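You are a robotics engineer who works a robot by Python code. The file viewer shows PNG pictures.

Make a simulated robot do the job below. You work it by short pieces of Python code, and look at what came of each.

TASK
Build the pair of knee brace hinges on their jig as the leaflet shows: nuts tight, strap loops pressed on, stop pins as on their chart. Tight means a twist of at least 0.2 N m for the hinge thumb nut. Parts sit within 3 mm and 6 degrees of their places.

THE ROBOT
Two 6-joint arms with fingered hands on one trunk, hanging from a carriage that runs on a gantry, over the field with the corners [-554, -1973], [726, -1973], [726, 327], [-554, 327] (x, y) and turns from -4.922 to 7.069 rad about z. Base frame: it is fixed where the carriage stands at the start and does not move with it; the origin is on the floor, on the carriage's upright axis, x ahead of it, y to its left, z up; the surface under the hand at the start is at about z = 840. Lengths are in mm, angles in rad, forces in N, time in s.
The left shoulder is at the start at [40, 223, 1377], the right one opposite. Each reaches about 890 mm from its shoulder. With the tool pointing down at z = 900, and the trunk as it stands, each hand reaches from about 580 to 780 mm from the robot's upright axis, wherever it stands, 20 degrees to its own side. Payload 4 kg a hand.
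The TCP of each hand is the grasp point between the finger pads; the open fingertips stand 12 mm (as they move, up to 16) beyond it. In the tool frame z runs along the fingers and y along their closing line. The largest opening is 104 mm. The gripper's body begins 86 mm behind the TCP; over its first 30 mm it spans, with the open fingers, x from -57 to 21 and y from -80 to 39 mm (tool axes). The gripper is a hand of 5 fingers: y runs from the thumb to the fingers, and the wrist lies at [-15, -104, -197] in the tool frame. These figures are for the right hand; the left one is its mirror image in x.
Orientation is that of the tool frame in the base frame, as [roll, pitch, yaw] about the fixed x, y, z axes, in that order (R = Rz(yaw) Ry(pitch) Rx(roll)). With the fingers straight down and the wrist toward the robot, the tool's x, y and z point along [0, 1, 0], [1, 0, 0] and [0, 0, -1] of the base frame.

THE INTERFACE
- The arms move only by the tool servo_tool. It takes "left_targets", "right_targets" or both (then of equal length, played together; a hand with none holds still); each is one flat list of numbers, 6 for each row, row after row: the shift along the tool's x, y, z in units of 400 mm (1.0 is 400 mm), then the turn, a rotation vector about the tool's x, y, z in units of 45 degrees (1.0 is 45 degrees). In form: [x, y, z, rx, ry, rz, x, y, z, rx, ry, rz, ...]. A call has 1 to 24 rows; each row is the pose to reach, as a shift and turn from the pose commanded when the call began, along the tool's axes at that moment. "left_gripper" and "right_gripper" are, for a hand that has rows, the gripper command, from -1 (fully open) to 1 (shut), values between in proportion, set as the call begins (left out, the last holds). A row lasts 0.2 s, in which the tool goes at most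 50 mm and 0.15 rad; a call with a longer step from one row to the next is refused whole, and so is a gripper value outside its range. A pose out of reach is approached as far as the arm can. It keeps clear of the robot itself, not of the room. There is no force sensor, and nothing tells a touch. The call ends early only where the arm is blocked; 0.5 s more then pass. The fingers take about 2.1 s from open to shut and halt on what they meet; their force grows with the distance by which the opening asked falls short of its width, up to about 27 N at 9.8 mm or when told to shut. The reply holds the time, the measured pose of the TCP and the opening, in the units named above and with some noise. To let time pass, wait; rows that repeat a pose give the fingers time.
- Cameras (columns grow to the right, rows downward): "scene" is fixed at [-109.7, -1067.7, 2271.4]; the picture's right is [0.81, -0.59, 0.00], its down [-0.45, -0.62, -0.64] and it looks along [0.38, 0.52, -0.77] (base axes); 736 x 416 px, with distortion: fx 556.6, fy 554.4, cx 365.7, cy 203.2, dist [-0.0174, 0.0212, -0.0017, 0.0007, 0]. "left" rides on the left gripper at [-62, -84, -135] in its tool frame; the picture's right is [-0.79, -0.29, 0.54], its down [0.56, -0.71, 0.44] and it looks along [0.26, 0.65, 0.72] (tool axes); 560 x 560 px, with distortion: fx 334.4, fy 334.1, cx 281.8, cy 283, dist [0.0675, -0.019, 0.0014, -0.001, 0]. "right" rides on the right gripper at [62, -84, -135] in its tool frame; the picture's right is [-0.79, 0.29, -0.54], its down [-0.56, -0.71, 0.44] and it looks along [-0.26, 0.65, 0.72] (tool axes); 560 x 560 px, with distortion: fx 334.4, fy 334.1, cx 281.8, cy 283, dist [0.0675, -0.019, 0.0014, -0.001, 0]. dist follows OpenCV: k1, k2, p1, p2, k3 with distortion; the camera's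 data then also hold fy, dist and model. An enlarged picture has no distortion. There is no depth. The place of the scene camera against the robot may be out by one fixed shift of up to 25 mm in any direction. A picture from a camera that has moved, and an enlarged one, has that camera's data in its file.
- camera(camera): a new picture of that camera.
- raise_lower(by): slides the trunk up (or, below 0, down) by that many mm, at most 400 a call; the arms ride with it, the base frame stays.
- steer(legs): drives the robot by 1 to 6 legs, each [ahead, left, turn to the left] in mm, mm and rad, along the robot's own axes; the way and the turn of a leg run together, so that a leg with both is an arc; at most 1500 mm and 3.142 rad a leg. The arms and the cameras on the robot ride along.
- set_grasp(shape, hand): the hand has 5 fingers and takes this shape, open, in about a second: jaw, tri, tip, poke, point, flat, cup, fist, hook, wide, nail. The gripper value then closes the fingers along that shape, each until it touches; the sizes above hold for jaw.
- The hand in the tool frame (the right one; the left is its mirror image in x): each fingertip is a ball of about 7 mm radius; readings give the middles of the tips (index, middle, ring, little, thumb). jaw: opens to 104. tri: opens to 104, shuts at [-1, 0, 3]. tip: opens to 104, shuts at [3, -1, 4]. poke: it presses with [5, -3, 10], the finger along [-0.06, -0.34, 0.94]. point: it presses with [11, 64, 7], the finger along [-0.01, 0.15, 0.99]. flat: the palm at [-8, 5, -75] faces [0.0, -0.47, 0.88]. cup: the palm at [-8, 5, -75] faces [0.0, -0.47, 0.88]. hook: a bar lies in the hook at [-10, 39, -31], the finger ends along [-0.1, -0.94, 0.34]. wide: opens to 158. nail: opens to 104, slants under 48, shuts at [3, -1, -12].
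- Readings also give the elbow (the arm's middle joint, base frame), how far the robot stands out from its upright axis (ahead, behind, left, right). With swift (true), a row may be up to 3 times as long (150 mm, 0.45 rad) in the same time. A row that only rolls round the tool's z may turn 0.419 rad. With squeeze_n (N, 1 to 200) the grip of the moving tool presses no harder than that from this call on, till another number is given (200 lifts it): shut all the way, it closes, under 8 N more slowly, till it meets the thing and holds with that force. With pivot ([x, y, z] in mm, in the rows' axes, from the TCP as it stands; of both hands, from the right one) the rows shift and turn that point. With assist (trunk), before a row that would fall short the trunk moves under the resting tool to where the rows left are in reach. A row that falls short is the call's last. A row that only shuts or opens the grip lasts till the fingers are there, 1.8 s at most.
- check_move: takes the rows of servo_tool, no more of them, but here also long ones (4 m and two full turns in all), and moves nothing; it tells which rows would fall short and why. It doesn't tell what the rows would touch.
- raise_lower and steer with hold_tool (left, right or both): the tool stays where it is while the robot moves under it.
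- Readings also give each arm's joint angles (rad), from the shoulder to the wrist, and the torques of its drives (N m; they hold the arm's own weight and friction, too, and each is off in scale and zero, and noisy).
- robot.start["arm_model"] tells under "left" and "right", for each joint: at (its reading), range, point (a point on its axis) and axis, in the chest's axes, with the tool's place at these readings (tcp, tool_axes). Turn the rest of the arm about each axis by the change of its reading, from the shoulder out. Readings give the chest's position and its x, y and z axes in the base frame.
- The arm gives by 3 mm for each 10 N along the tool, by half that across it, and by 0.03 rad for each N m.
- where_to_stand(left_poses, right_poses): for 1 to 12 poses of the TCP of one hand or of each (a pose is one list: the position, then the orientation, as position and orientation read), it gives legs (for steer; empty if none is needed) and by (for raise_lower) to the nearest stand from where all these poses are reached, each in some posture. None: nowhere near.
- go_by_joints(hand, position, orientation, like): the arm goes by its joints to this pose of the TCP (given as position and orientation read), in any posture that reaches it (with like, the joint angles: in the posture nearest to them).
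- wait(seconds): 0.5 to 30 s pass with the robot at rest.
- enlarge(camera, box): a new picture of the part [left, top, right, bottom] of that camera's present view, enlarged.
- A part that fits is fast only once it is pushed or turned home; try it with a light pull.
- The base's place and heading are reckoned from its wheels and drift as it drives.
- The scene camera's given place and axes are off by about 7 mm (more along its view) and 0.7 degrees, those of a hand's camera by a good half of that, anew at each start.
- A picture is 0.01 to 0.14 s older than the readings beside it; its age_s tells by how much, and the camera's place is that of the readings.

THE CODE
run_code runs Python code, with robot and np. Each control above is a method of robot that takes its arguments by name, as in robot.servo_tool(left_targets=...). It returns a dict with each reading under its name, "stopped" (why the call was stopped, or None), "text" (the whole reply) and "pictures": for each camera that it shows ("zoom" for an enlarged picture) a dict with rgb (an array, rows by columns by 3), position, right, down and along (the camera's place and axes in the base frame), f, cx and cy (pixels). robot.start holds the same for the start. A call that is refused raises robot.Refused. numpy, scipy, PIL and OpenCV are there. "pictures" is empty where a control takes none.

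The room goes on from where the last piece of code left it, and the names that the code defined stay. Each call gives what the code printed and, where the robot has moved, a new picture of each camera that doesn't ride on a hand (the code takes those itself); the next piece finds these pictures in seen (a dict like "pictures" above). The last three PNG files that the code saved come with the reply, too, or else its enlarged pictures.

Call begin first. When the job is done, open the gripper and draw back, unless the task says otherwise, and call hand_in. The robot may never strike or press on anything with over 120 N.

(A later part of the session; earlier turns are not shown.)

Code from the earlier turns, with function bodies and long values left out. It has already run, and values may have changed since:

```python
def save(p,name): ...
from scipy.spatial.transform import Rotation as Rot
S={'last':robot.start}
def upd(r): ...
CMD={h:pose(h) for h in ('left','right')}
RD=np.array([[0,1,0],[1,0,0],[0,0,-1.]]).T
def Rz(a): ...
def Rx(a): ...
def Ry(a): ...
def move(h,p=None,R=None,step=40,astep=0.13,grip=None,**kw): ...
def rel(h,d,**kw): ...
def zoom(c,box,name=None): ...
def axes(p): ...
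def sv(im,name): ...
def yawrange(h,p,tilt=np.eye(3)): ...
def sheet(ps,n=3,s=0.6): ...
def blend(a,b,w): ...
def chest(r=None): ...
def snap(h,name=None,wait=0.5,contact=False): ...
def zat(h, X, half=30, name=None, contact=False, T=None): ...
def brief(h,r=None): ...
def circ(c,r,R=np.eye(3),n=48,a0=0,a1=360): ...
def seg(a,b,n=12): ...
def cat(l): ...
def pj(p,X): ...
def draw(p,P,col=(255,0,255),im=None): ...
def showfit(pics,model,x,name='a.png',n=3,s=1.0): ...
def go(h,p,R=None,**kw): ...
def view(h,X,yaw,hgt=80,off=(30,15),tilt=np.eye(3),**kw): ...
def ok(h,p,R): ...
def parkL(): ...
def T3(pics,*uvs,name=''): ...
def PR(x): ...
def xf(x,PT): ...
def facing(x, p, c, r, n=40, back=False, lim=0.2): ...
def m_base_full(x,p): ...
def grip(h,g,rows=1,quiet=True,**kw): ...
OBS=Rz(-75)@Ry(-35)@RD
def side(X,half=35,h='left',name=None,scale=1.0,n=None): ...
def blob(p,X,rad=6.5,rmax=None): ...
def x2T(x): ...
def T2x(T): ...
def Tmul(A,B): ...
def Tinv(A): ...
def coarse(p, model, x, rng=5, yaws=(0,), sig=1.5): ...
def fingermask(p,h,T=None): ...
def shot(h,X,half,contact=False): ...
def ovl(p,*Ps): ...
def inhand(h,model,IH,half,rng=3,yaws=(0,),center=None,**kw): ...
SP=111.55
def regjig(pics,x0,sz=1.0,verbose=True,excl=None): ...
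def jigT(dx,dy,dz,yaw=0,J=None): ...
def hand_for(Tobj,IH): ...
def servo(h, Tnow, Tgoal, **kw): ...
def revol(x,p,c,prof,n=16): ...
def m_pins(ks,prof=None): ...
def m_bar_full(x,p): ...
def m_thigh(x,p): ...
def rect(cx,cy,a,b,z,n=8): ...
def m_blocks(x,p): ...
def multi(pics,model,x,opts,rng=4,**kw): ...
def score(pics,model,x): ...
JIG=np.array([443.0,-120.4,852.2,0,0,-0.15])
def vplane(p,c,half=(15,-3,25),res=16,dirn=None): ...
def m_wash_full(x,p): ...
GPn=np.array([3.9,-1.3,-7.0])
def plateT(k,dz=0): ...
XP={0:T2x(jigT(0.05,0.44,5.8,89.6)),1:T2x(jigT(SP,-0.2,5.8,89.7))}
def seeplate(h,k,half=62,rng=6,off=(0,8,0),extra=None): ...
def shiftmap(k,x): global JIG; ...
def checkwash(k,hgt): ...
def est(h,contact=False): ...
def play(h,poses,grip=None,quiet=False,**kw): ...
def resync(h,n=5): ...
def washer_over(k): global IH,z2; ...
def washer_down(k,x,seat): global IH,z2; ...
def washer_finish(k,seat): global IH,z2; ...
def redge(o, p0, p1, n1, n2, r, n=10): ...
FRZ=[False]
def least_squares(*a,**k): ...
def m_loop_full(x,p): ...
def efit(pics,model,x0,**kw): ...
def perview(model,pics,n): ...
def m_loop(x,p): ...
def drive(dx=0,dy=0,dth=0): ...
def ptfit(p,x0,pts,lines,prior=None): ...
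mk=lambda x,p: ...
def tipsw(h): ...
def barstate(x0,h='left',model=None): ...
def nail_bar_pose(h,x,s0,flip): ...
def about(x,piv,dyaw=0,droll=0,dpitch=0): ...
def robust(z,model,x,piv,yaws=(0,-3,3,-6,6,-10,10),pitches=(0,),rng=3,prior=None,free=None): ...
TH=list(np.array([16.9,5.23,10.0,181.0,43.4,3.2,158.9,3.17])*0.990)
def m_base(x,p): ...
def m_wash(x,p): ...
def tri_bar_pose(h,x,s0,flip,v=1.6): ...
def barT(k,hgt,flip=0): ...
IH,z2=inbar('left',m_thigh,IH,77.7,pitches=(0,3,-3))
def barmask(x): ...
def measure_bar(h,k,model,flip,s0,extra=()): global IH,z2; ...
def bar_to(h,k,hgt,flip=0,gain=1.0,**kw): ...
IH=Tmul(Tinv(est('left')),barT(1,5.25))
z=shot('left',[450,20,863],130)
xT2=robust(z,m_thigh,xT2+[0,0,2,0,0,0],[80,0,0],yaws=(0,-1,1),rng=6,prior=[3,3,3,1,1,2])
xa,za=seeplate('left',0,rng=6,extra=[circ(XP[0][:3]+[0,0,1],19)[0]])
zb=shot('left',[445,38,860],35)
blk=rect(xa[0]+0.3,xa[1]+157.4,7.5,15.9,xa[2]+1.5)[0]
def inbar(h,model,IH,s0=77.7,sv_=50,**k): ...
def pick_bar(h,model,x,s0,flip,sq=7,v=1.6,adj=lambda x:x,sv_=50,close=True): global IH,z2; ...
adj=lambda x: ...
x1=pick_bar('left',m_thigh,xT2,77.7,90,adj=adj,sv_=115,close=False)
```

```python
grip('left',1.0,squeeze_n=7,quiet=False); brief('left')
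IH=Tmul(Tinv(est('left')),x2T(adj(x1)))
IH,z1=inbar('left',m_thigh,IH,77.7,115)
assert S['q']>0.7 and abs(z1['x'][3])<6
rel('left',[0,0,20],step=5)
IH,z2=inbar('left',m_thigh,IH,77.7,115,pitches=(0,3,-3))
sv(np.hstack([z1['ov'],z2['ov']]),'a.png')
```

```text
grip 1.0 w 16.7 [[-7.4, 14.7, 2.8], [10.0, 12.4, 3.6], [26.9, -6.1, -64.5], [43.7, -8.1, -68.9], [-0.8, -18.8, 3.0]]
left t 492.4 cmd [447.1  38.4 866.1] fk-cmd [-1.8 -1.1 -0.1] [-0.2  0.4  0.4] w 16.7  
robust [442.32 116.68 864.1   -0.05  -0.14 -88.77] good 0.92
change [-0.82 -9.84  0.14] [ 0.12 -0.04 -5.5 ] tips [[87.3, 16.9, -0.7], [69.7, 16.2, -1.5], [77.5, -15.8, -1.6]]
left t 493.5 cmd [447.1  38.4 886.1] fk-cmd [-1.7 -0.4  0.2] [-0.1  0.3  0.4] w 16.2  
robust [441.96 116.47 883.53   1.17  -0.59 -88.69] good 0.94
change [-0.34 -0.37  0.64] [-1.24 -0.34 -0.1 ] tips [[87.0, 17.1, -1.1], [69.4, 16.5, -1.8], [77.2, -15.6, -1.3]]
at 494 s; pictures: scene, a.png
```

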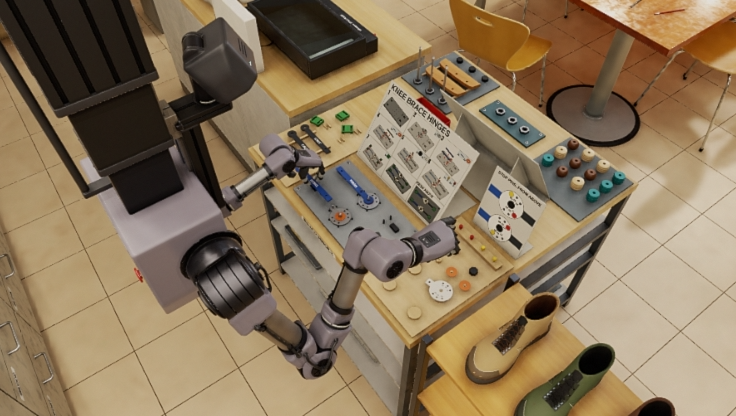

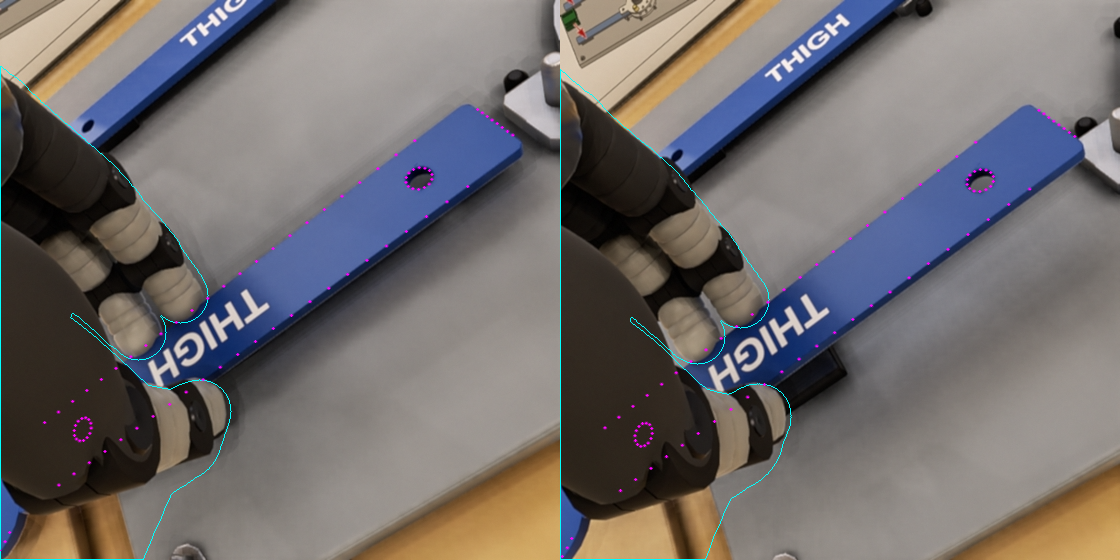

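```python
JIG[:3]=[444.6,-122,852.7]
Tg=jigT(55.8+77.7,-138.7,16.3+25,180); Th=hand_for(Tg,IH)
go('left',[460,40,915],step=10,quiet=True)
go('left',[480,40,915],Th[1],quiet=True,astep=0.12)
drive(20,-303)
go('left',*Th,step=10); upd(robot.wait(seconds=0.5))
IH,z2=inbar('left',m_thigh,IH,77.7,115,pitches=(0,3,-3))
zb=shot('left',jigT(0,-125,10)[0],50)
def m_blk(cx):
    def m(x,p):
        l=[rect(cx,-138.74,7.4,15.8,12.6)]+[revol(x,p,[cx+s*13.4,-100.68,0],[(0,2.84),(17.8,2.84),(19.8,1.64)]) for s in (1,-1)]
        return xf(x,cat(l))
    return m
J=efit([zb],m_blk(0),coarse(zb,m_blk(0),JIG,rng=6),free=[0,1,2],search=(1.5,1,0.6),prior=[9,9,0.3,1,1,1])
sv(np.hstack([z2['ov'],ovl(zb,m_blk(0)(J,zb)[0])]),'a.png')
```

```text
base [ -37.5 -562.1 1377.1] 0.09
left t 502.4 cmd [ 499.5 -264.   895.8] fk-cmd [-0.3  0.   0.6] [-0.5  0.3  0.1] w 0.0  
robust [ 578.71 -263.88  898.02  -11.58    3.06  175.67] good 0.22
change [ 1.32  2.74 -3.98] [11.79  2.39  3.94] tips [[85.7, 10.7, -0.2], [69.5, 9.0, 0.5], [79.3, 1.2, 0.6]]
fit [ 446.7  -121.77  854.29    0.      0.     -0.15] n 64 good 0.67 med 0.117
at 503 s; pictures: scene, a.png
```

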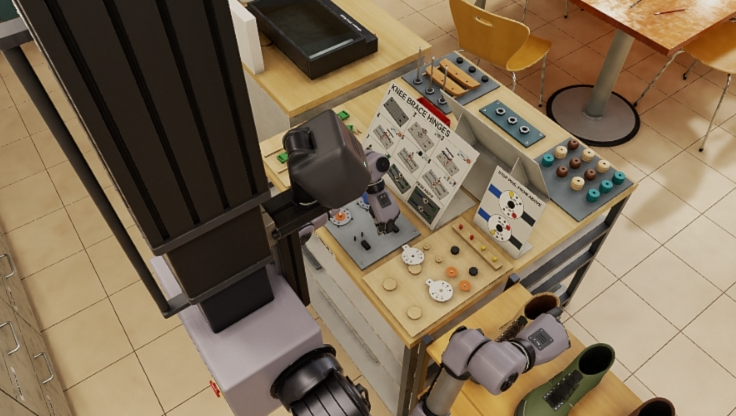

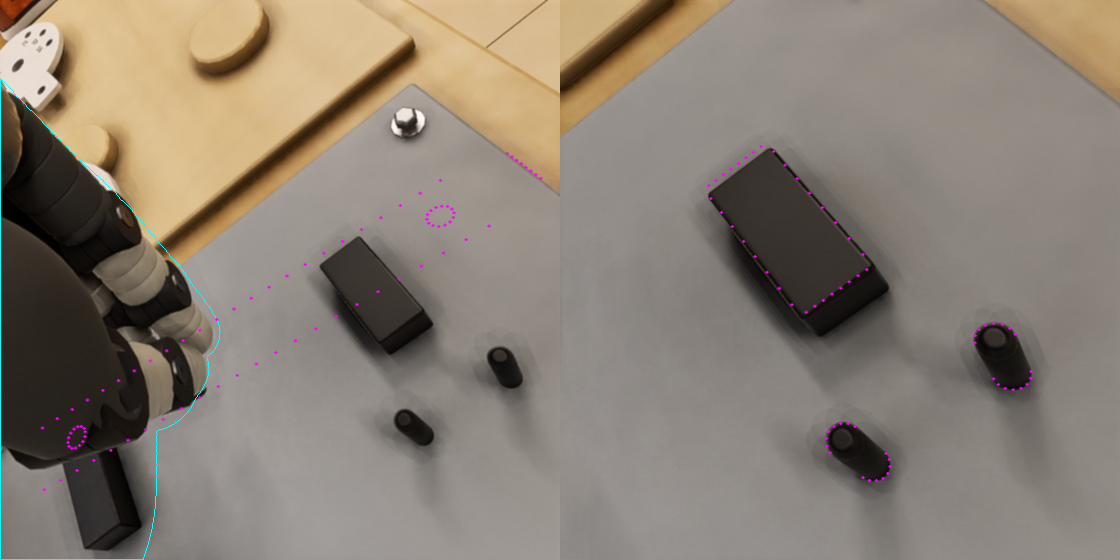

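```python
grip('left',0.3)
go('left',[490,-262,1000],quiet=True); go('left',[490,-262,1000],RD,quiet=True)
drive(-20,330)
p=snap('left','a.png')
zoom('scene',[250,110,430,280],'b.png')
```

```text
base [ -58.6 -229.9 1377.1] 0.01
at 512 s; pictures: scene, a.png, b.png
```

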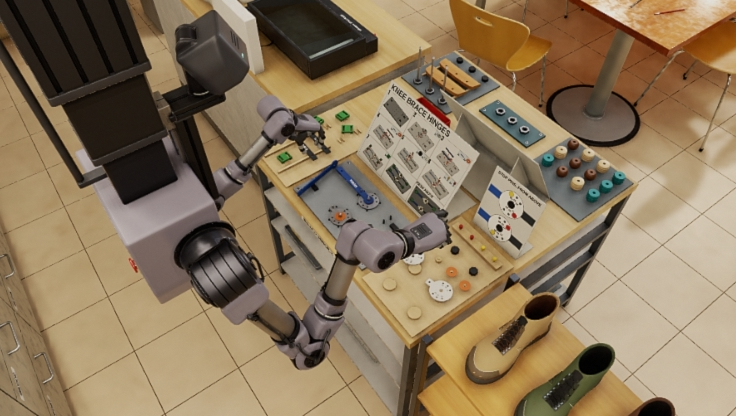

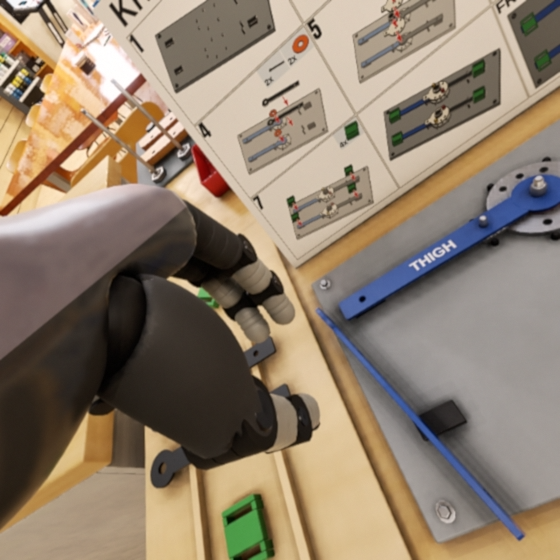

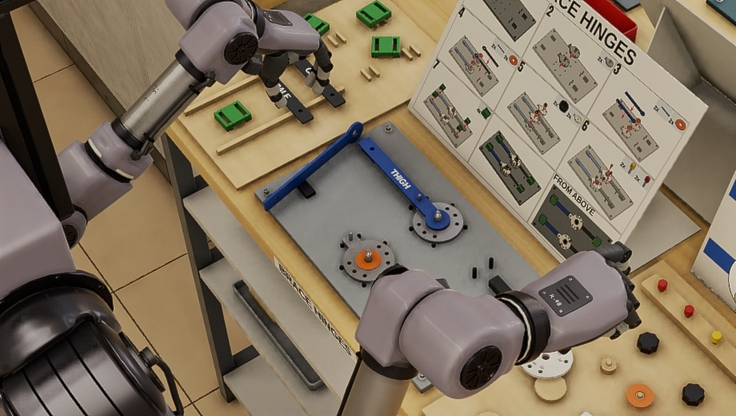

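```python
view('left',[480,62,870],-80,100,off=(20,35))
z=shot('left',[480,62,870],125); save(z,'a.png')
```

```text
at 515 s; pictures: scene, a.png
```

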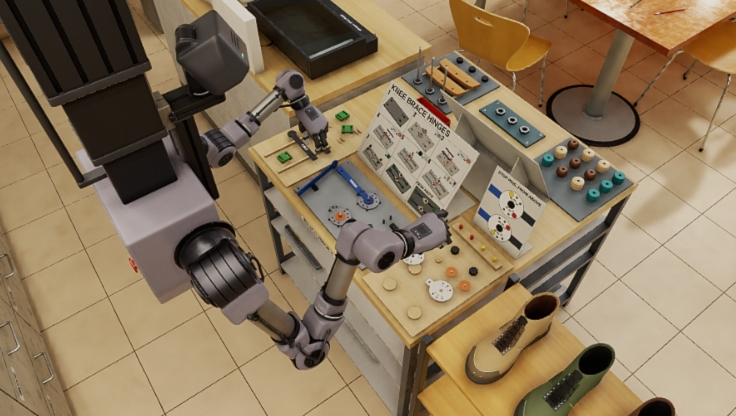

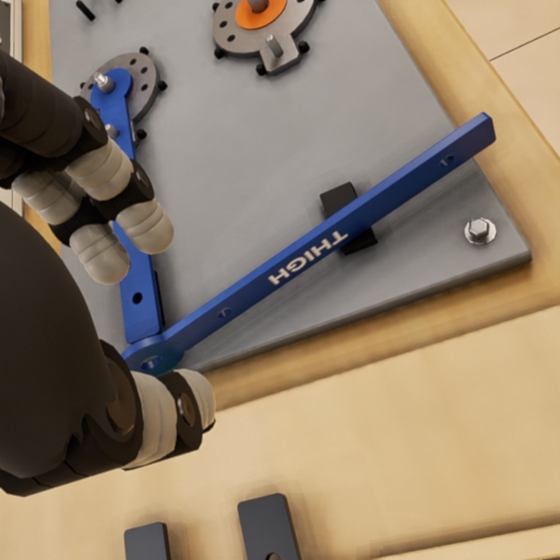

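```python
x0=np.array([558,76,869.5,90,0,190.])
xx=ptfit(z,x0,[([0,0,0],(150,364)),([43,0,0],(224,313)),([157.3,0,0],(448,161)),([179.2,9.9,0],(491,119)),([179.2,-9.9,0],(496,139))],[],prior=np.array([10,10,1,5,3,10.]))
xS=efit([z],m_thigh,xx,search=(1.5,1,0.6,0.4),prior=[9,9,1,3,2,9]); i1=ovl(z,m_thigh(xS,z)[0])
c,R=x2T(xS); print(R, c+R@[77.7,5,-1.9], c+R@[115,-9.9,-1.9])
Rg=Rz(xS[5]-270)@RD
grip('left',0.55)
pg=c+R@[77.7,4.0,-1.9]-Rg@np.array([0.9,-0.8,3.0])
go('left',pg+[0,0,35],Rg); upd(robot.wait(seconds=0.5))
z=shot('left',c+R@[110,0,0],85); xS1=efit([z],m_thigh,coarse(z,m_thigh,xS,rng=3),search=(1.5,1,0.6,0.4),prior=[3,3,0.7,1,0.5,2])
sv(np.hstack([i1,ovl(z,m_thigh(xS1,z)[0])]),'a.png')
```

```text
pt [552.9  74.3 869.5  93.7  -0.1 193.5] [ 0.5 -0.4 -0.1  0.5 -1.7  0.7  1.7 -1.8 -0.4  1.2 -0.5 -0.2  0.   0.7 -0.   0.4]
fit [552.74  72.96 868.06  89.84  -0.19 193.45] n 123 good 0.72 med 0.073
[[-0.973  0.004 -0.233]
 [-0.233 -0.002  0.973]
 [ 0.003  1.     0.003]] [477.635  53.031 873.311] [441.301  44.384 858.535]
left t 518.3 cmd [476.9  52.  910.3] fk-cmd [-1.2  1.1  0.4] [-0.5  0.5  0.2] w 24.2  
fit [552.86  72.6  868.11  89.44  -0.19 193.48] n 55 good 0.82 med 0.046
at 519 s; pictures: scene, a.png
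```

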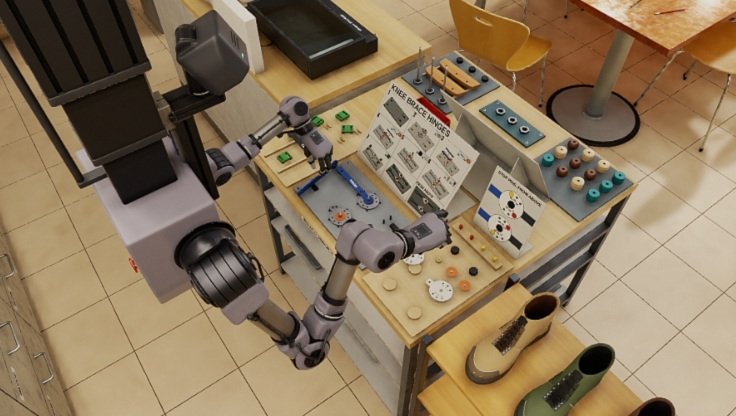

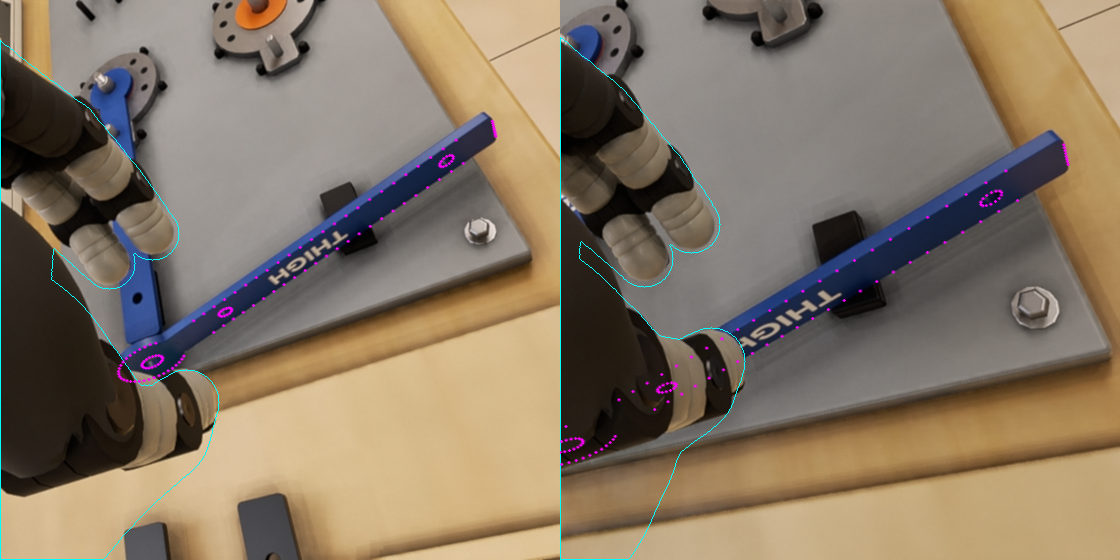

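```python
c,R=x2T(xS1); pg=c+R@[77.7,5.2,-1.9]-Rg@np.array([0.9,-0.8,3.0])+[0,0.6,0]
move('left',pg,step=7)
grip('left',1.0,squeeze_n=10,quiet=False)
IH=Tmul(Tinv(est('left')),x2T(xS1))
rel('left',[0,0,25],step=6)
IH,z2=inbar('left',m_thigh,IH,77.7,115)
sv(z2['ov'],'a.png')
```

```text
left t 520.9 cmd [477.1  52.2 876.6] fk-cmd [-1.1 -0.1 -0.3] [-0.5  0.6  0.3] w 24.2  
grip 1.0 w 0.0 [[-6.1, 6.8, 4.0], [9.5, 5.4, 4.2], [26.6, -6.9, -61.3], [41.5, -10.3, -66.0], [-0.3, -7.5, 2.7]]
left t 524.3 cmd [477.1  52.2 901.6] fk-cmd [-0.7 -0.5  1.2] [-0.6  0.4  0.2] w 0.0  
robust [ 548.77   82.55  893.68   86.95   -0.45 -158.35] good 0.86
change [ -1.69 -10.72  -0.33] [ 2.48 -0.45 -8.16] tips [[85.0, 3.8, -7.5], [69.4, 3.7, -8.3], [77.2, 4.4, 5.9]]
at 524 s; pictures: scene, a.png
```

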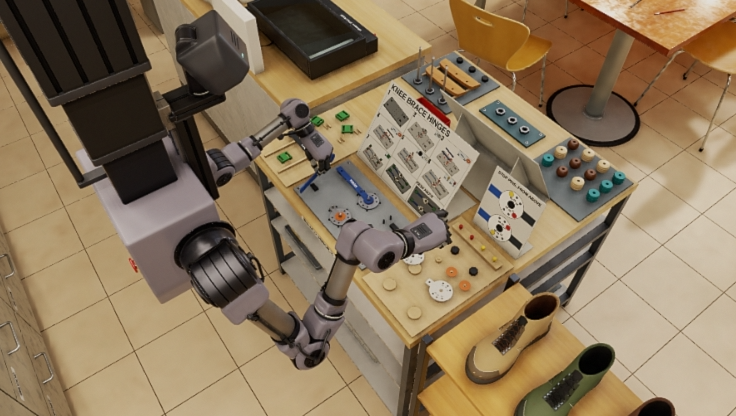

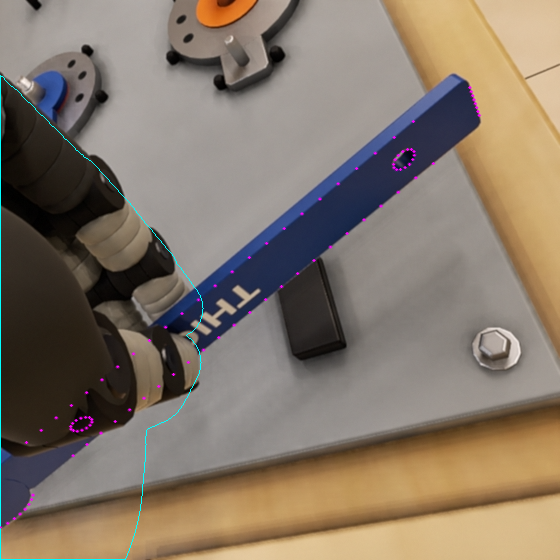

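```python
def leanT(h_):
    Rb=x2T(JIG)[1]@Rz(180)@Rx(75)
    return jigT(55.8+77.7,-130,12.6+h_)[0]-Rb@[0,-9.9,-3.8],Rb
JIG[:3]=[445.5,-122,852.7]
Th=hand_for(leanT(25),IH)
go('left',[480,50,925],Th[1],step=10,astep=0.08,quiet=True)
IH,z2=inbar('left',m_thigh,IH,77.7,115); assert S['q']>0.6
drive(20,-310)
go('left',*Th,step=8); upd(robot.wait(seconds=0.5))
IH,z2=inbar('left',m_thigh,IH,77.7,115,pitches=(0,3,-3))
zb=shot('left',jigT(0,-115,10)[0],50)
mg=lambda x,p: xf(x,cat([revol(x,p,[s*13.4,-100.68,0],[(0,2.84),(17.8,2.84),(19.8,1.64)]) for s in (1,-1)]+[seg([-7.4,-123,12.6],[7.4,-123,12.6])]))
J=efit([zb],mg,coarse(zb,mg,JIG,rng=6),free=[0,1],search=(1.5,1,0.6))
sv(np.hstack([z2['ov'],ovl(zb,m_blk(0)(J,zb)[0])]),'a.png')
```

```text
robust [558.    53.27 918.35  75.18  -0.16 179.9 ] good 0.86
change [ 0.11 -0.21 -0.23] [-0.12 -0.07 -0.01] tips [[85.1, 3.4, -7.7], [69.5, 3.4, -8.5], [77.4, 4.1, 5.7]]
base [ -39.6 -539.9 1377.1] -0.08
left t 530.2 cmd [ 500.6 -254.3  907.7] fk-cmd [-0.8  0.5  1. ] [-0.5  0.4  0.1] w 0.0  
robust [ 579.01 -252.01  901.16   74.72   -1.07  178.82] good 0.86
change [ 0.48  0.92 -0.19] [ 0.36 -0.74  1.25] tips [[85.3, 2.3, -8.6], [69.4, 1.3, -8.6], [77.9, 3.0, 5.0]]
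fit [ 446.59 -121.33  852.7     0.      0.     -0.15] n 44 good 0.86 med 0.101
at 531 s; pictures: scene, a.png
```

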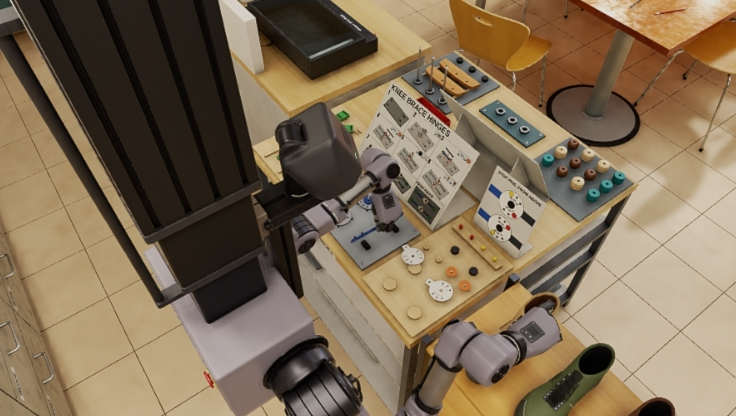

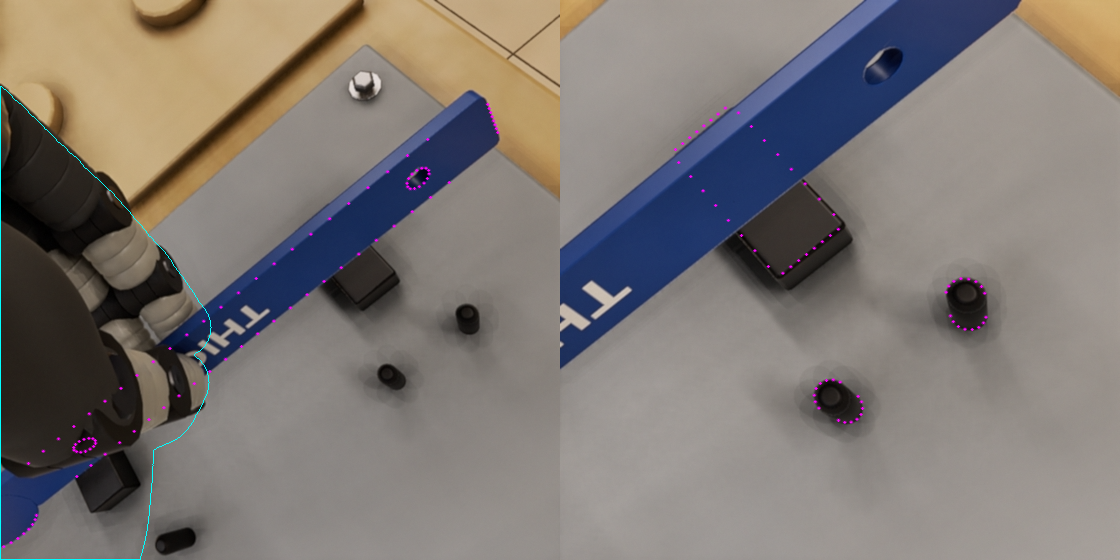

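```python
JIG[:2]=J[:2]
Tg=leanT(0.0); Tg=(Tg[0]+[2,0,0],Tg[1])
servo('left',x2T(z2['x']),Tg,step=5)
IH,z1=inbar('left',m_thigh,IH,77.7,115)
grip('left',-0.15,quiet=False)
upd(robot.wait(seconds=0.5))
z=shot('left',jigT(20,-138,16)[0],75)
sv(np.hstack([z1['ov'],z['rgb']]),'a.png')
```

```text
left t 532.3 cmd [ 503.3 -254.3  881. ] fk-cmd [-0.5  1.3  1.6] [-0.3  0.4  0.2] w 0.0  
robust [ 581.88 -250.66  876.14   74.94    0.31  179.81] good 0.86
change [ 0.11  0.17 -0.23] [ 0.07  0.3  -0.01] tips [[85.4, 2.6, -8.4], [69.5, 1.5, -8.4], [77.9, 3.1, 5.2]]
grip -0.15 w 59.2 [[-9.6, 37.3, 3.9], [9.6, 37.2, 4.4], [25.9, -6.9, -53.9], [41.7, -9.6, -62.1], [0.7, -38.1, 3.6]]
at 536 s; pictures: scene, a.png
```

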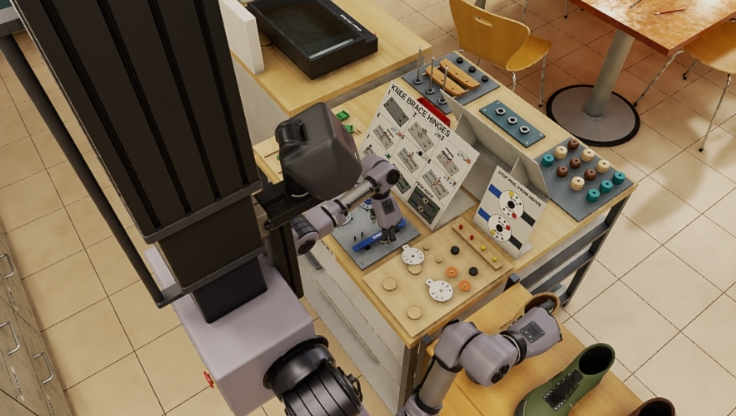

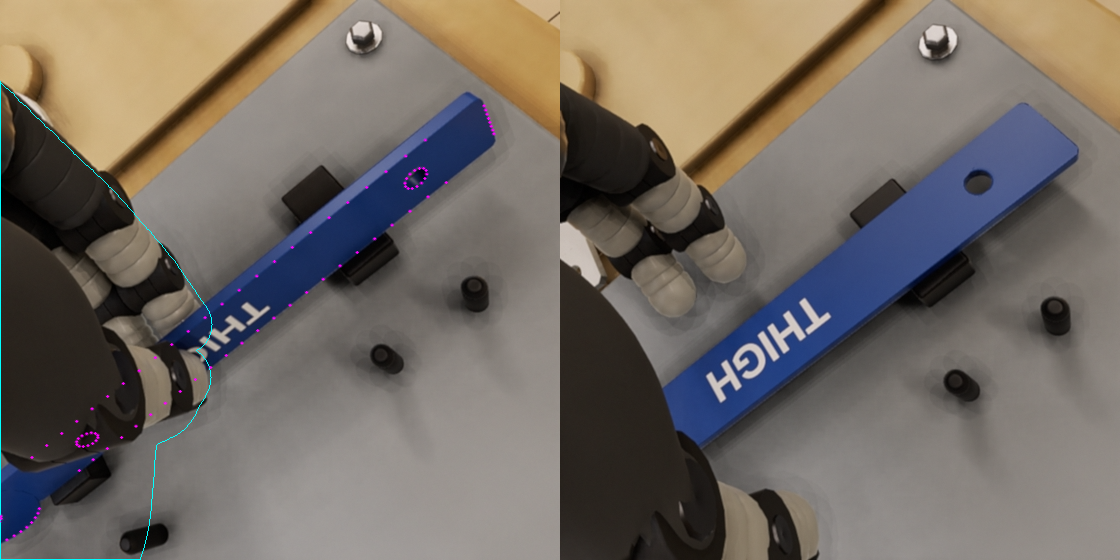

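```python
rel('left',[0,0,55],step=10,quiet=True); grip('left',0.33)
go('left',[502,-255,935],Rz(-45)@RD,quiet=True); go('left',[502,-255,935],RD,quiet=True)
drive(0,-25)
go('left',[502,-265,930],Rz(45)@RD,quiet=True); go('left',[502,-265,925],Rz(90)@RD,quiet=True); go('left',[502,-268,915],Rz(90)@RD,quiet=True); resync('left',3)
upd(robot.wait(seconds=0.5))
x=T2x(jigT(55.8+79.7,-138.5,16.4,180)); z=shot('left',x[:3]+[-50,0,0],85); x=robust(z,m_thigh,x,[78,0,0],rng=7,prior=[3,3,2,1,1,3])
pick_bar('left',m_thigh,x,77.7,-90,v=2.0)
```

```text
base [ -38.  -566.3 1377.1] -0.08
resync left [-1.11  1.6   1.15] [-0.46  0.36 -0.05] read [-2.07  2.33  1.63] [-0.48  0.42 -0.06]
robust [ 581.94 -260.56  869.71   -0.52    0.17  179.28] good 0.98
robust [ 582.35 -260.91  869.34   -0.51    0.29  179.19] good 0.95
robust [ 582.33 -261.08  869.89   -0.47    0.3   179.1 ] good 0.97
err [-0.04  0.01 -2.47]
robust [ 582.33 -261.02  869.59   -0.48    0.33  179.11] good 0.98
err [ 0.06  0.11 -0.28]
grip 1.0 w 14.4 [[-6.6, 12.8, 4.9], [9.3, 13.0, 4.1], [26.8, -5.8, -65.6], [42.6, -8.3, -70.5], [-0.3, -17.2, 2.9]]
left t 557.1 cmd [ 505.5 -259.1  870.5] fk-cmd [-0.3 -0.8 -0.4] [-0.1  0.3  0. ] w 14.4  
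robust [ 582.26 -260.99  869.7    -0.28    0.51  180.18] good 0.96
change [ 0.08  0.04 -0.1 ] [ 0.2  -0.15 -1.08] tips [[70.0, -14.8, -3.2], [85.9, -15.3, -2.3], [76.8, 15.1, -1.9]]
at 557 s; pictures: scene, a.png
```

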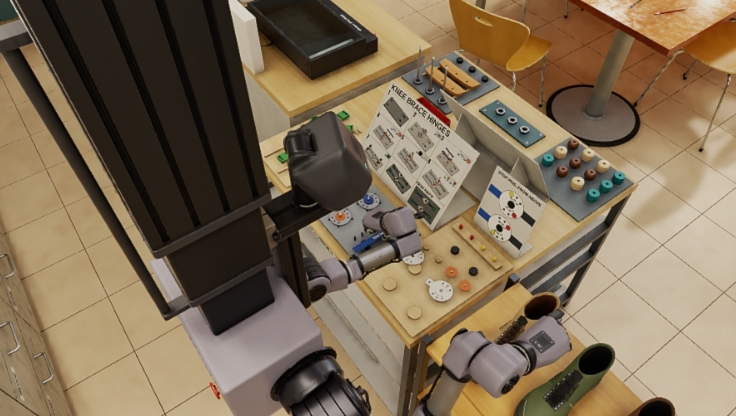

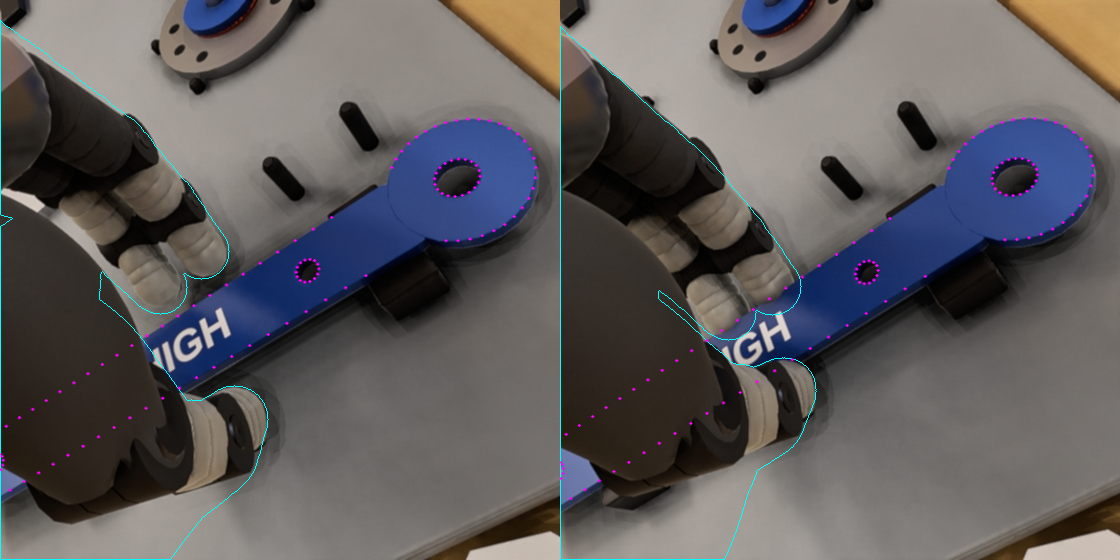

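```python
def holdcheck(h,model,s0,sv_=50):
    global IH,z2
    IH0=IH; IH,z2=inbar(h,model,IH,s0,sv_,pitches=(0,3,-3)); sv(z2['ov'],'a.png')
    dr=np.degrees(Rot.from_matrix(IH[1]@IH0[1].T).as_rotvec())
    assert S['q']>0.7 and abs(dr[0])<4 and S['last'][h+'_width']>10,'hold changed'
XP[0][:3]=[446.3,-121.2,858.7]; XP[1][:3]=[446.3+SP,-121.8,858.7]
rel('left',[0,0,20],step=5); holdcheck('left',m_thigh,77.7)
Th=hand_for(barT(0,32),IH)
go('left',[490,-265,900],blend(CMD['left'],Th,0.5)[1],astep=0.11,quiet=True); holdcheck('left',m_thigh,77.7)
go('left',[477,-275,900],Th[1],astep=0.11,quiet=True); holdcheck('left',m_thigh,77.7)
drive(-32,231)
go('left',*Th,step=8); upd(robot.wait(seconds=0.5))
holdcheck('left',m_thigh,77.7)
x,z=seeplate('left',0,rng=7,extra=barmask(z2['x'])+[circ(XP[0][:3]+[0,0,1],19)[0]])
sv(np.hstack([z2['ov'],z['ov']]),'a.png')
```

```text
left t 558.3 cmd [ 505.5 -259.1  890.5] fk-cmd [-0.4 -0.5 -0.4] [-0.   0.2  0. ] w 14.4  
robust [ 582.24 -260.26  891.06   -0.22    1.54 -179.28] good 0.96
change [ 0.01  0.71 -1.32] [ 0.04 -0.99 -0.57] tips [[69.9, -14.8, -3.3], [85.8, -15.4, -2.1], [77.0, 15.0, -1.9]]
robust [ 543.19 -320.63  899.56   -0.38    0.6   135.47] good 0.86
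change [-0.04  0.04 -0.08] [ 0.09  0.15 -0.17] tips [[69.9, -15.0, -3.5], [85.8, -15.7, -2.4], [77.1, 14.8, -2.2]]
robust [ 474.65 -351.85  898.84    0.32   -0.11   90.04] good 0.87
change [ 0.04 -0.12 -0.15] [ 0.23 -0.04  0.03] tips [[69.9, -15.1, -3.6], [85.7, -15.7, -2.4], [77.0, 14.7, -2.4]]
base [ -70.6 -333.5 1377.1] -0.07
left t 565.8 cmd [448.6 -44.5 892.1] fk-cmd [-0.7 -1.2 -0. ] [-0.   0.1  0.2] w 14.3  
robust [ 447.98 -121.47  886.89    0.42   -3.11   91.28] good 0.83
change [-0.14  1.58  4.09] [ 0.25  3.04 -1.16] tips [[69.6, -14.9, -3.1], [85.5, -15.9, -2.8], [76.8, 15.6, -2.9]]
fit [ 444.29 -121.45  859.28    0.      0.     89.33] n 99 good 1.0 med 0.038
at 566 s; pictures: scene, a.png
```

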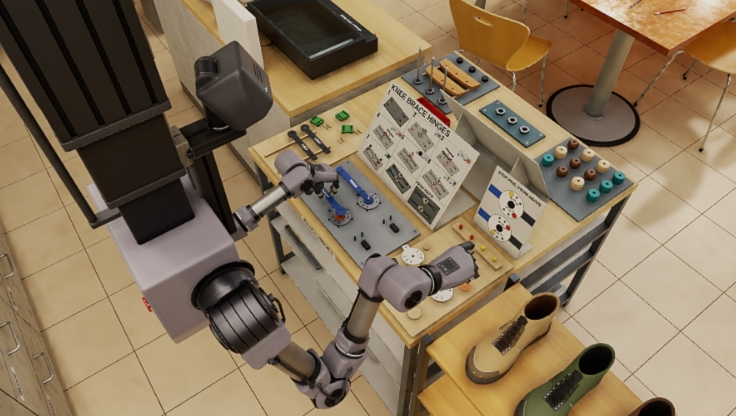

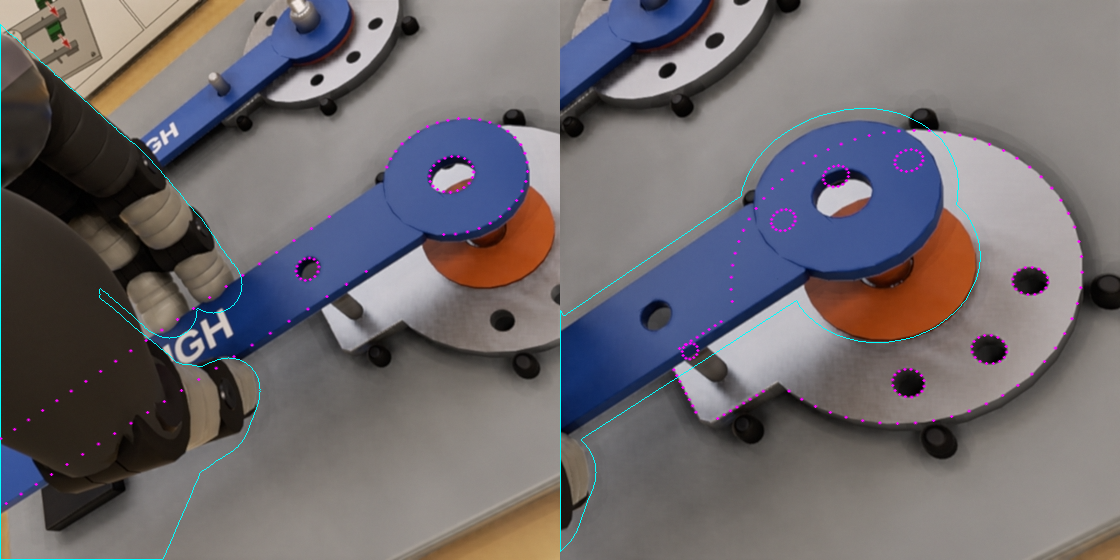

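```python
def bar_model(D,t=3.8):
    Re,rh,w,L,d1,r1,d2,r2=D
    def m(x,p):
        C,R=PR(x); o=R.T@(p['position']-C)
        l=[circ([0,0,0],Re,n=30,a0=50,a1=310),circ([0,0,0],rh,n=20),circ([d2,0,0],r2,n=14),seg([18,w,0],[L-3,w,0],24),seg([18,-w,0],[L-3,-w,0],24),seg([L,-7,0],[L,7,0],8)]
        if d1: l.append(circ([d1,0,0],r1,n=14))
        if not FRZ[0] or 'bs' not in p: p['bs']=(np.sign(o[1]),np.degrees(np.arctan2(o[1],o[0])))
        s,a=p['bs']
        l.append(seg([18,s*w,-t],[L-3,s*w,-t],24))
        aa=np.abs(a); l.append(circ([0,0,-t],Re,n=14,a0=s*max(42,aa-60),a1=s*(aa+60)) if s>0 else circ([0,0,-t],Re,n=14,a0=-(aa+60),a1=-max(42,aa-60)))
        return xf(x,cat(l))
    return m
m_thigh=bar_model(TH)
shiftmap(0,x)
IHa=Tmul(Tinv(est('left')),x2T(about(z2['x'],np.array([77.7,0,0]),-1.1,0,3)))
IH=IHa; d=measure_bar('left',0,m_thigh,0,77.7); i1=z2['ov']
IH,z3=inbar('left',m_thigh,IH,77.7,50)
sv(np.hstack([i1,z3['ov']]),'a.png')
```

```text
map shift [-2.01 -0.25  0.58]
bar-plate [ 3.63 -0.04 27.68  0.57 -2.98  1.75] q 0.86 1.0
robust [ 448.15 -121.56  886.61    0.19   -3.21   91.27] good 0.85
change [-0.11  0.22  0.33] [-0.36  0.25 -0.11] tips [[69.7, -14.7, -3.1], [85.6, -15.7, -2.8], [76.9, 15.8, -2.7]]
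at 566 s; pictures: a.png
```

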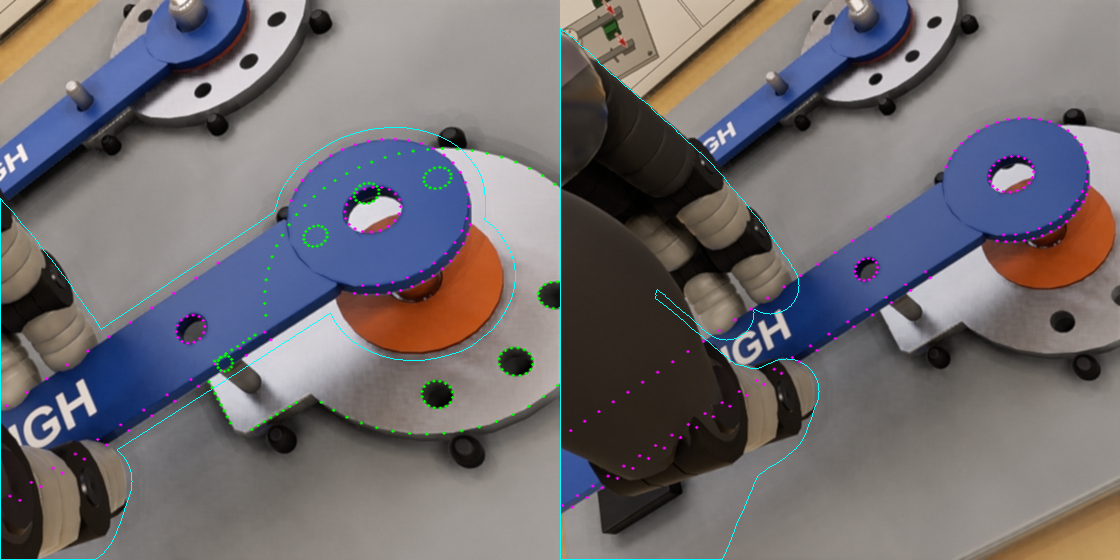

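```python
d=measure_bar('left',0,m_thigh,0,77.7)
def bar_down(h,k,model,flip,s0,hgts,extra=(),tol=0.7):
    ims=[]
    for hgt in hgts:
        bar_to(h,k,hgt,flip,gain=0.85); d=measure_bar(h,k,model,flip,s0,extra)
        for it in range(2):
            if hgt>18 and (np.hypot(*d[:2])>tol or abs(d[5])>0.7 or abs(d[4])>1.2):
                bar_to(h,k,hgt,flip,gain=0.8); d=measure_bar(h,k,model,flip,s0,extra)
        ims.append(z2['ov'])
        if abs(d[2]-hgt)>1.5 or abs(d[4])>2: print('catch?'); break
    sv(sheet(ims[-3:],min(3,len(ims)),1),'a.png'); brief(h); return d
d=bar_down('left',0,m_thigh,0,77.7,(27,19.6,16.5,13.5,9.5))
```

```text
bar-plate [ 3.66 -0.06 27.6   0.46 -3.19  1.89] q 0.86 1.0
bar-plate [-0.5  -1.25 27.06  0.32 -0.1  -0.66] q 0.86 1.0
bar-plate [-0.64  0.06 27.4   0.19  0.14 -0.63] q 0.84 1.0
bar-plate [ 0.18 -0.13 19.83  0.06 -0.05 -0.11] q 0.78 0.94
bar-plate [ 0.11  0.43 17.95 -0.06  0.42  0.54] q 0.77 0.93
bar-plate [-0.55 -0.14 12.54 -0.39  0.26 -0.62] q 0.74 0.94
bar-plate [-0.5   0.14 10.31  0.37 -0.12 -0.02] q 0.71 0.96
left t 573.9 cmd [447.1 -43.4 870. ] fk-cmd [ 0.3 -1.8  0.2] [ 0.  -0.1  0.3] w 14.2
at 574 s; pictures: scene, a.png
```

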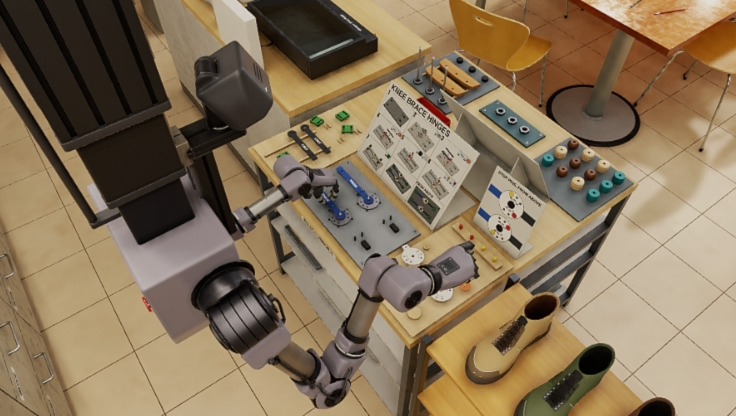

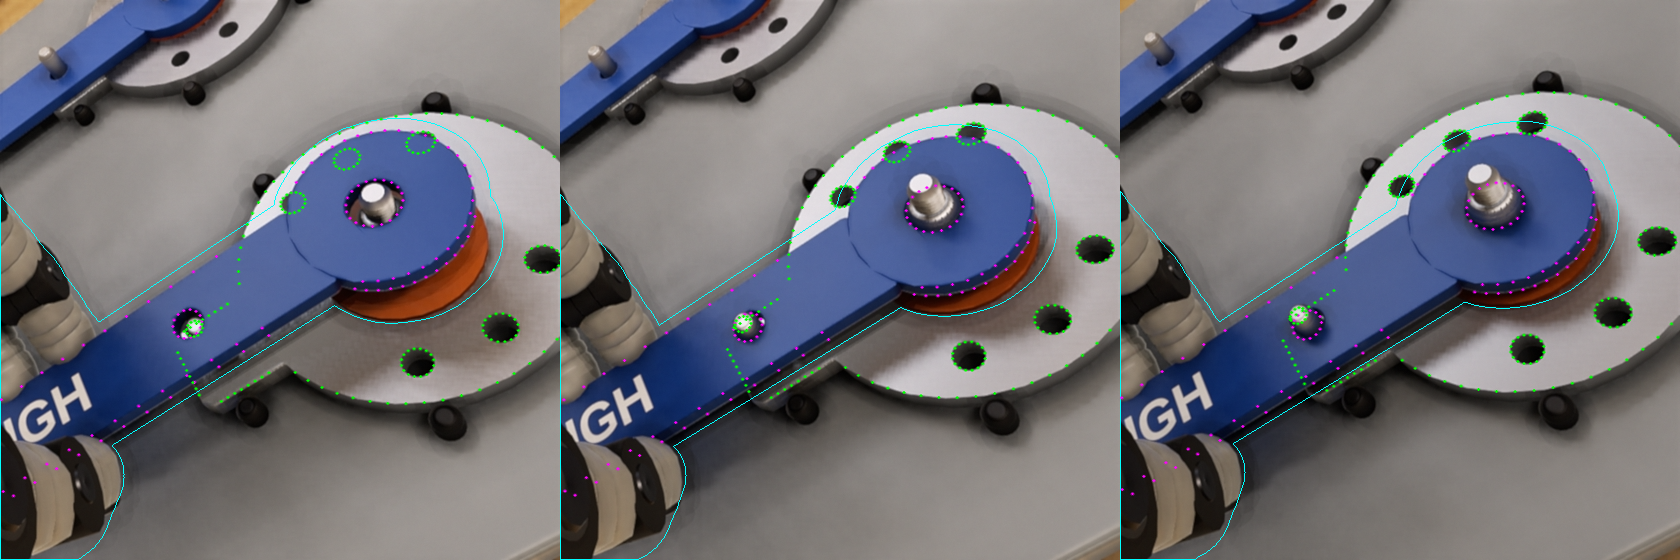

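```python
rel('left',[0,0,-4.0],step=2)
grip('left',0.35); rel('left',[0,0,35],step=8); upd(robot.wait(seconds=0.5))
IH=Tmul(Tinv(est('left')),barT(0,5.25))
d=measure_bar('left',0,m_thigh,0,77.7); XP[0][:]=z2['xp']; XP[0][2]=858.7; i1=z2['ov']
go('left',[470,-20,990],RD,quiet=True)
drive(70,150)
go('left',[520,-20,1000],OBS,quiet=True) if False else None
go('left',[520,120,1020],Rz(-40)@Ry(-15)@RD,quiet=True); go('left',[520,20,1000],OBS,quiet=True); go('left',[500,-70,960],OBS,quiet=True) if False else None
go('right',[520,-490,1000],RD,quiet=True)
upd(robot.set_grasp(shape='nail',hand='right')); grip('right',0.2)
a=side(XP[0][:3]+[0,10,5],25); b=side(XP[1][:3]+[0,10,5],25)
sv(np.hstack([i1,a['up'],b['up']]),'a.png')
```

```text
left t 574.5 cmd [447.1 -43.4 866. ] fk-cmd [-0.3 -1.9 -0.2] [-0.  -0.1  0.3] w 14.2  
left t 577.8 cmd [447.1 -43.4 901. ] fk-cmd [-0.1 -1.5 -0.7] [ 0.  -0.   0.3] w 31.3  
bar-plate [ 0.06 -0.38  4.37 -0.94  0.52 -0.41] q 0.76 1.0
base [   1.7 -185.9 1377.1] -0.07
at 590 s; pictures: scene, a.png
```

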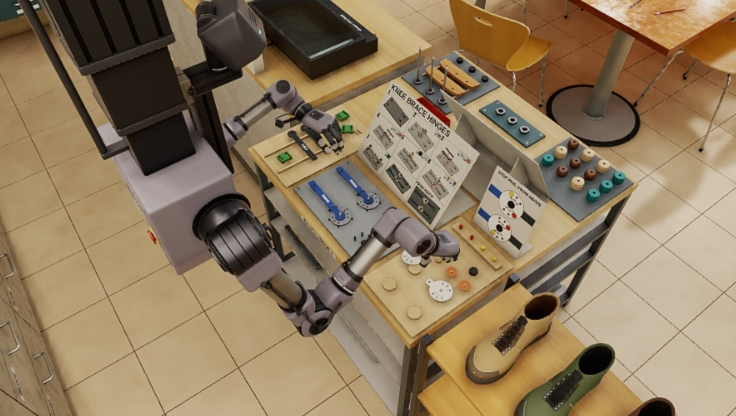

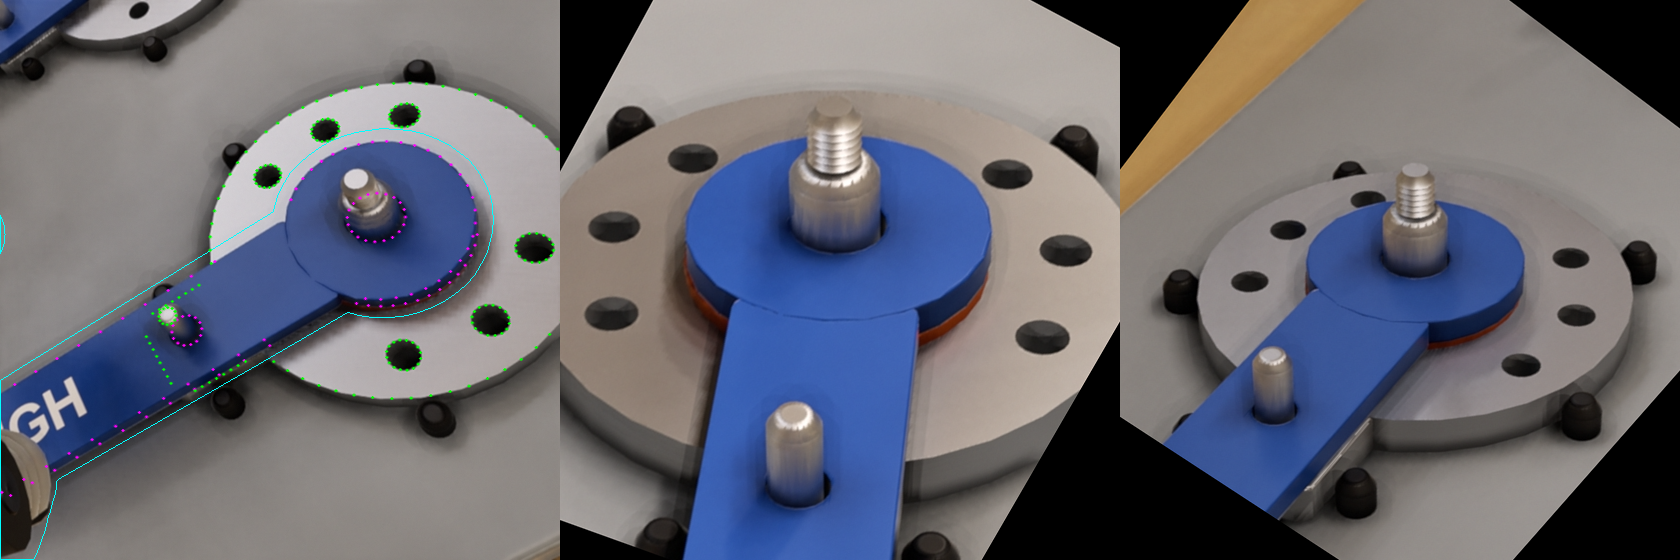

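```python
go('left',[472,-85,965],OBS,quiet=True)
def pick_washer(xy):
    global IH,z2
    xw=np.r_[xy,860.6,0,0,0]; Rg=RD
    go('right',xw[:3]+[0,0,60]-Rg@(GPn+[5,0,0]),Rg,quiet=True); go('right',xw[:3]+[0,0,35]-Rg@(GPn+[5,0,0]),Rg,quiet=True); upd(robot.wait(seconds=0.5))
    z=shot('right',xw[:3],36); x=efit([z],m_wash,coarse(z,m_wash,xw,rng=7),free=[0,1,2],search=(1,0.6,0.4),prior=[9,9,0.3,1,1,1]); sv(ovl(z,m_wash(x,z)[0]),'a.png')
    assert S['q']>0.75
    pg=x[:3]-[0,0,1.1]-Rg@GPn
    move('right',pg+[0,0,15],quiet=True); move('right',pg,step=5,quiet=True); upd(robot.wait(seconds=0.5))
    z1=shot('right',xw[:3],32); x1=efit([z1],m_wash,x,free=[0,1,2],search=(1.5,1,0.6,0.4),prior=[9,9,0.3,1,1,1])
    assert S['q']>0.7 and np.linalg.norm(x1[:3]-x[:3])<2
    grip('right',1.0,squeeze_n=5,quiet=False); brief('right')
    IH=Tmul(Tinv(est('right')),x2T(x1))
    rel('right',[0,0,20],step=5)
    IH,z2=inhand('right',m_wash,IH,32,rng=4,free=[0,1,2,3,4],prior=[3,3,1,5,5,1])
    sv(np.hstack([ovl(z1,m_wash(x1,z1)[0]),z2['ov']]),'a.png')
    assert S['q']>0.7 and S['last']['right_width']>20
pick_washer([592.2,-492])
```

```text
fit [ 595.68 -489.79  862.47    0.      0.      0.  ] n 72 good 0.94 med 0.047
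fit [ 595.03 -490.41  862.41    0.      0.      0.  ] n 54 good 0.93 med 0.073
grip 1.0 w 17.3 [[6.9, 13.8, -12.5], [-10.5, -1.9, -56.4], [-27.0, -5.0, -64.0], [-42.9, -7.9, -68.6], [1.4, -16.7, -14.1]]
right t 598.0 cmd [ 597.  -493.7  854.4] fk-cmd [ 1.4 -0.4  1.4] [-0.1 -0.1 -0.2] w 17.3  
right t 599.4 cmd [ 597.  -493.7  874.4] fk-cmd [-0.3 -0.2 -0.3] [-0.1  0.1 -0.2] w 0.0  
fit [ 590.5  -488.3   882.19   -0.78    0.44   -0.  ] n 29 good 0.24 med 0.124
in hand [ 5.4  -6.44 -7.88] change [ 2.07 -4.28 -0.05] [ 0.42 -0.78 -0.  ]
Traceback (most recent call last):
  File "code120", line 19, in <module>
    pick_washer([592.2,-492])
    ~~~~~~~~~~~^^^^^^^^^^^^^^
  File "code120", line 18, in pick_washer
    assert S['q']>0.7 and S['last']['right_width']>20
           ^^^^^^^^^^^^^^^^^^^^^^^^^^^^^^^^^^^^^^^^^^
AssertionError
at 599 s; pictures: scene, a.png
```

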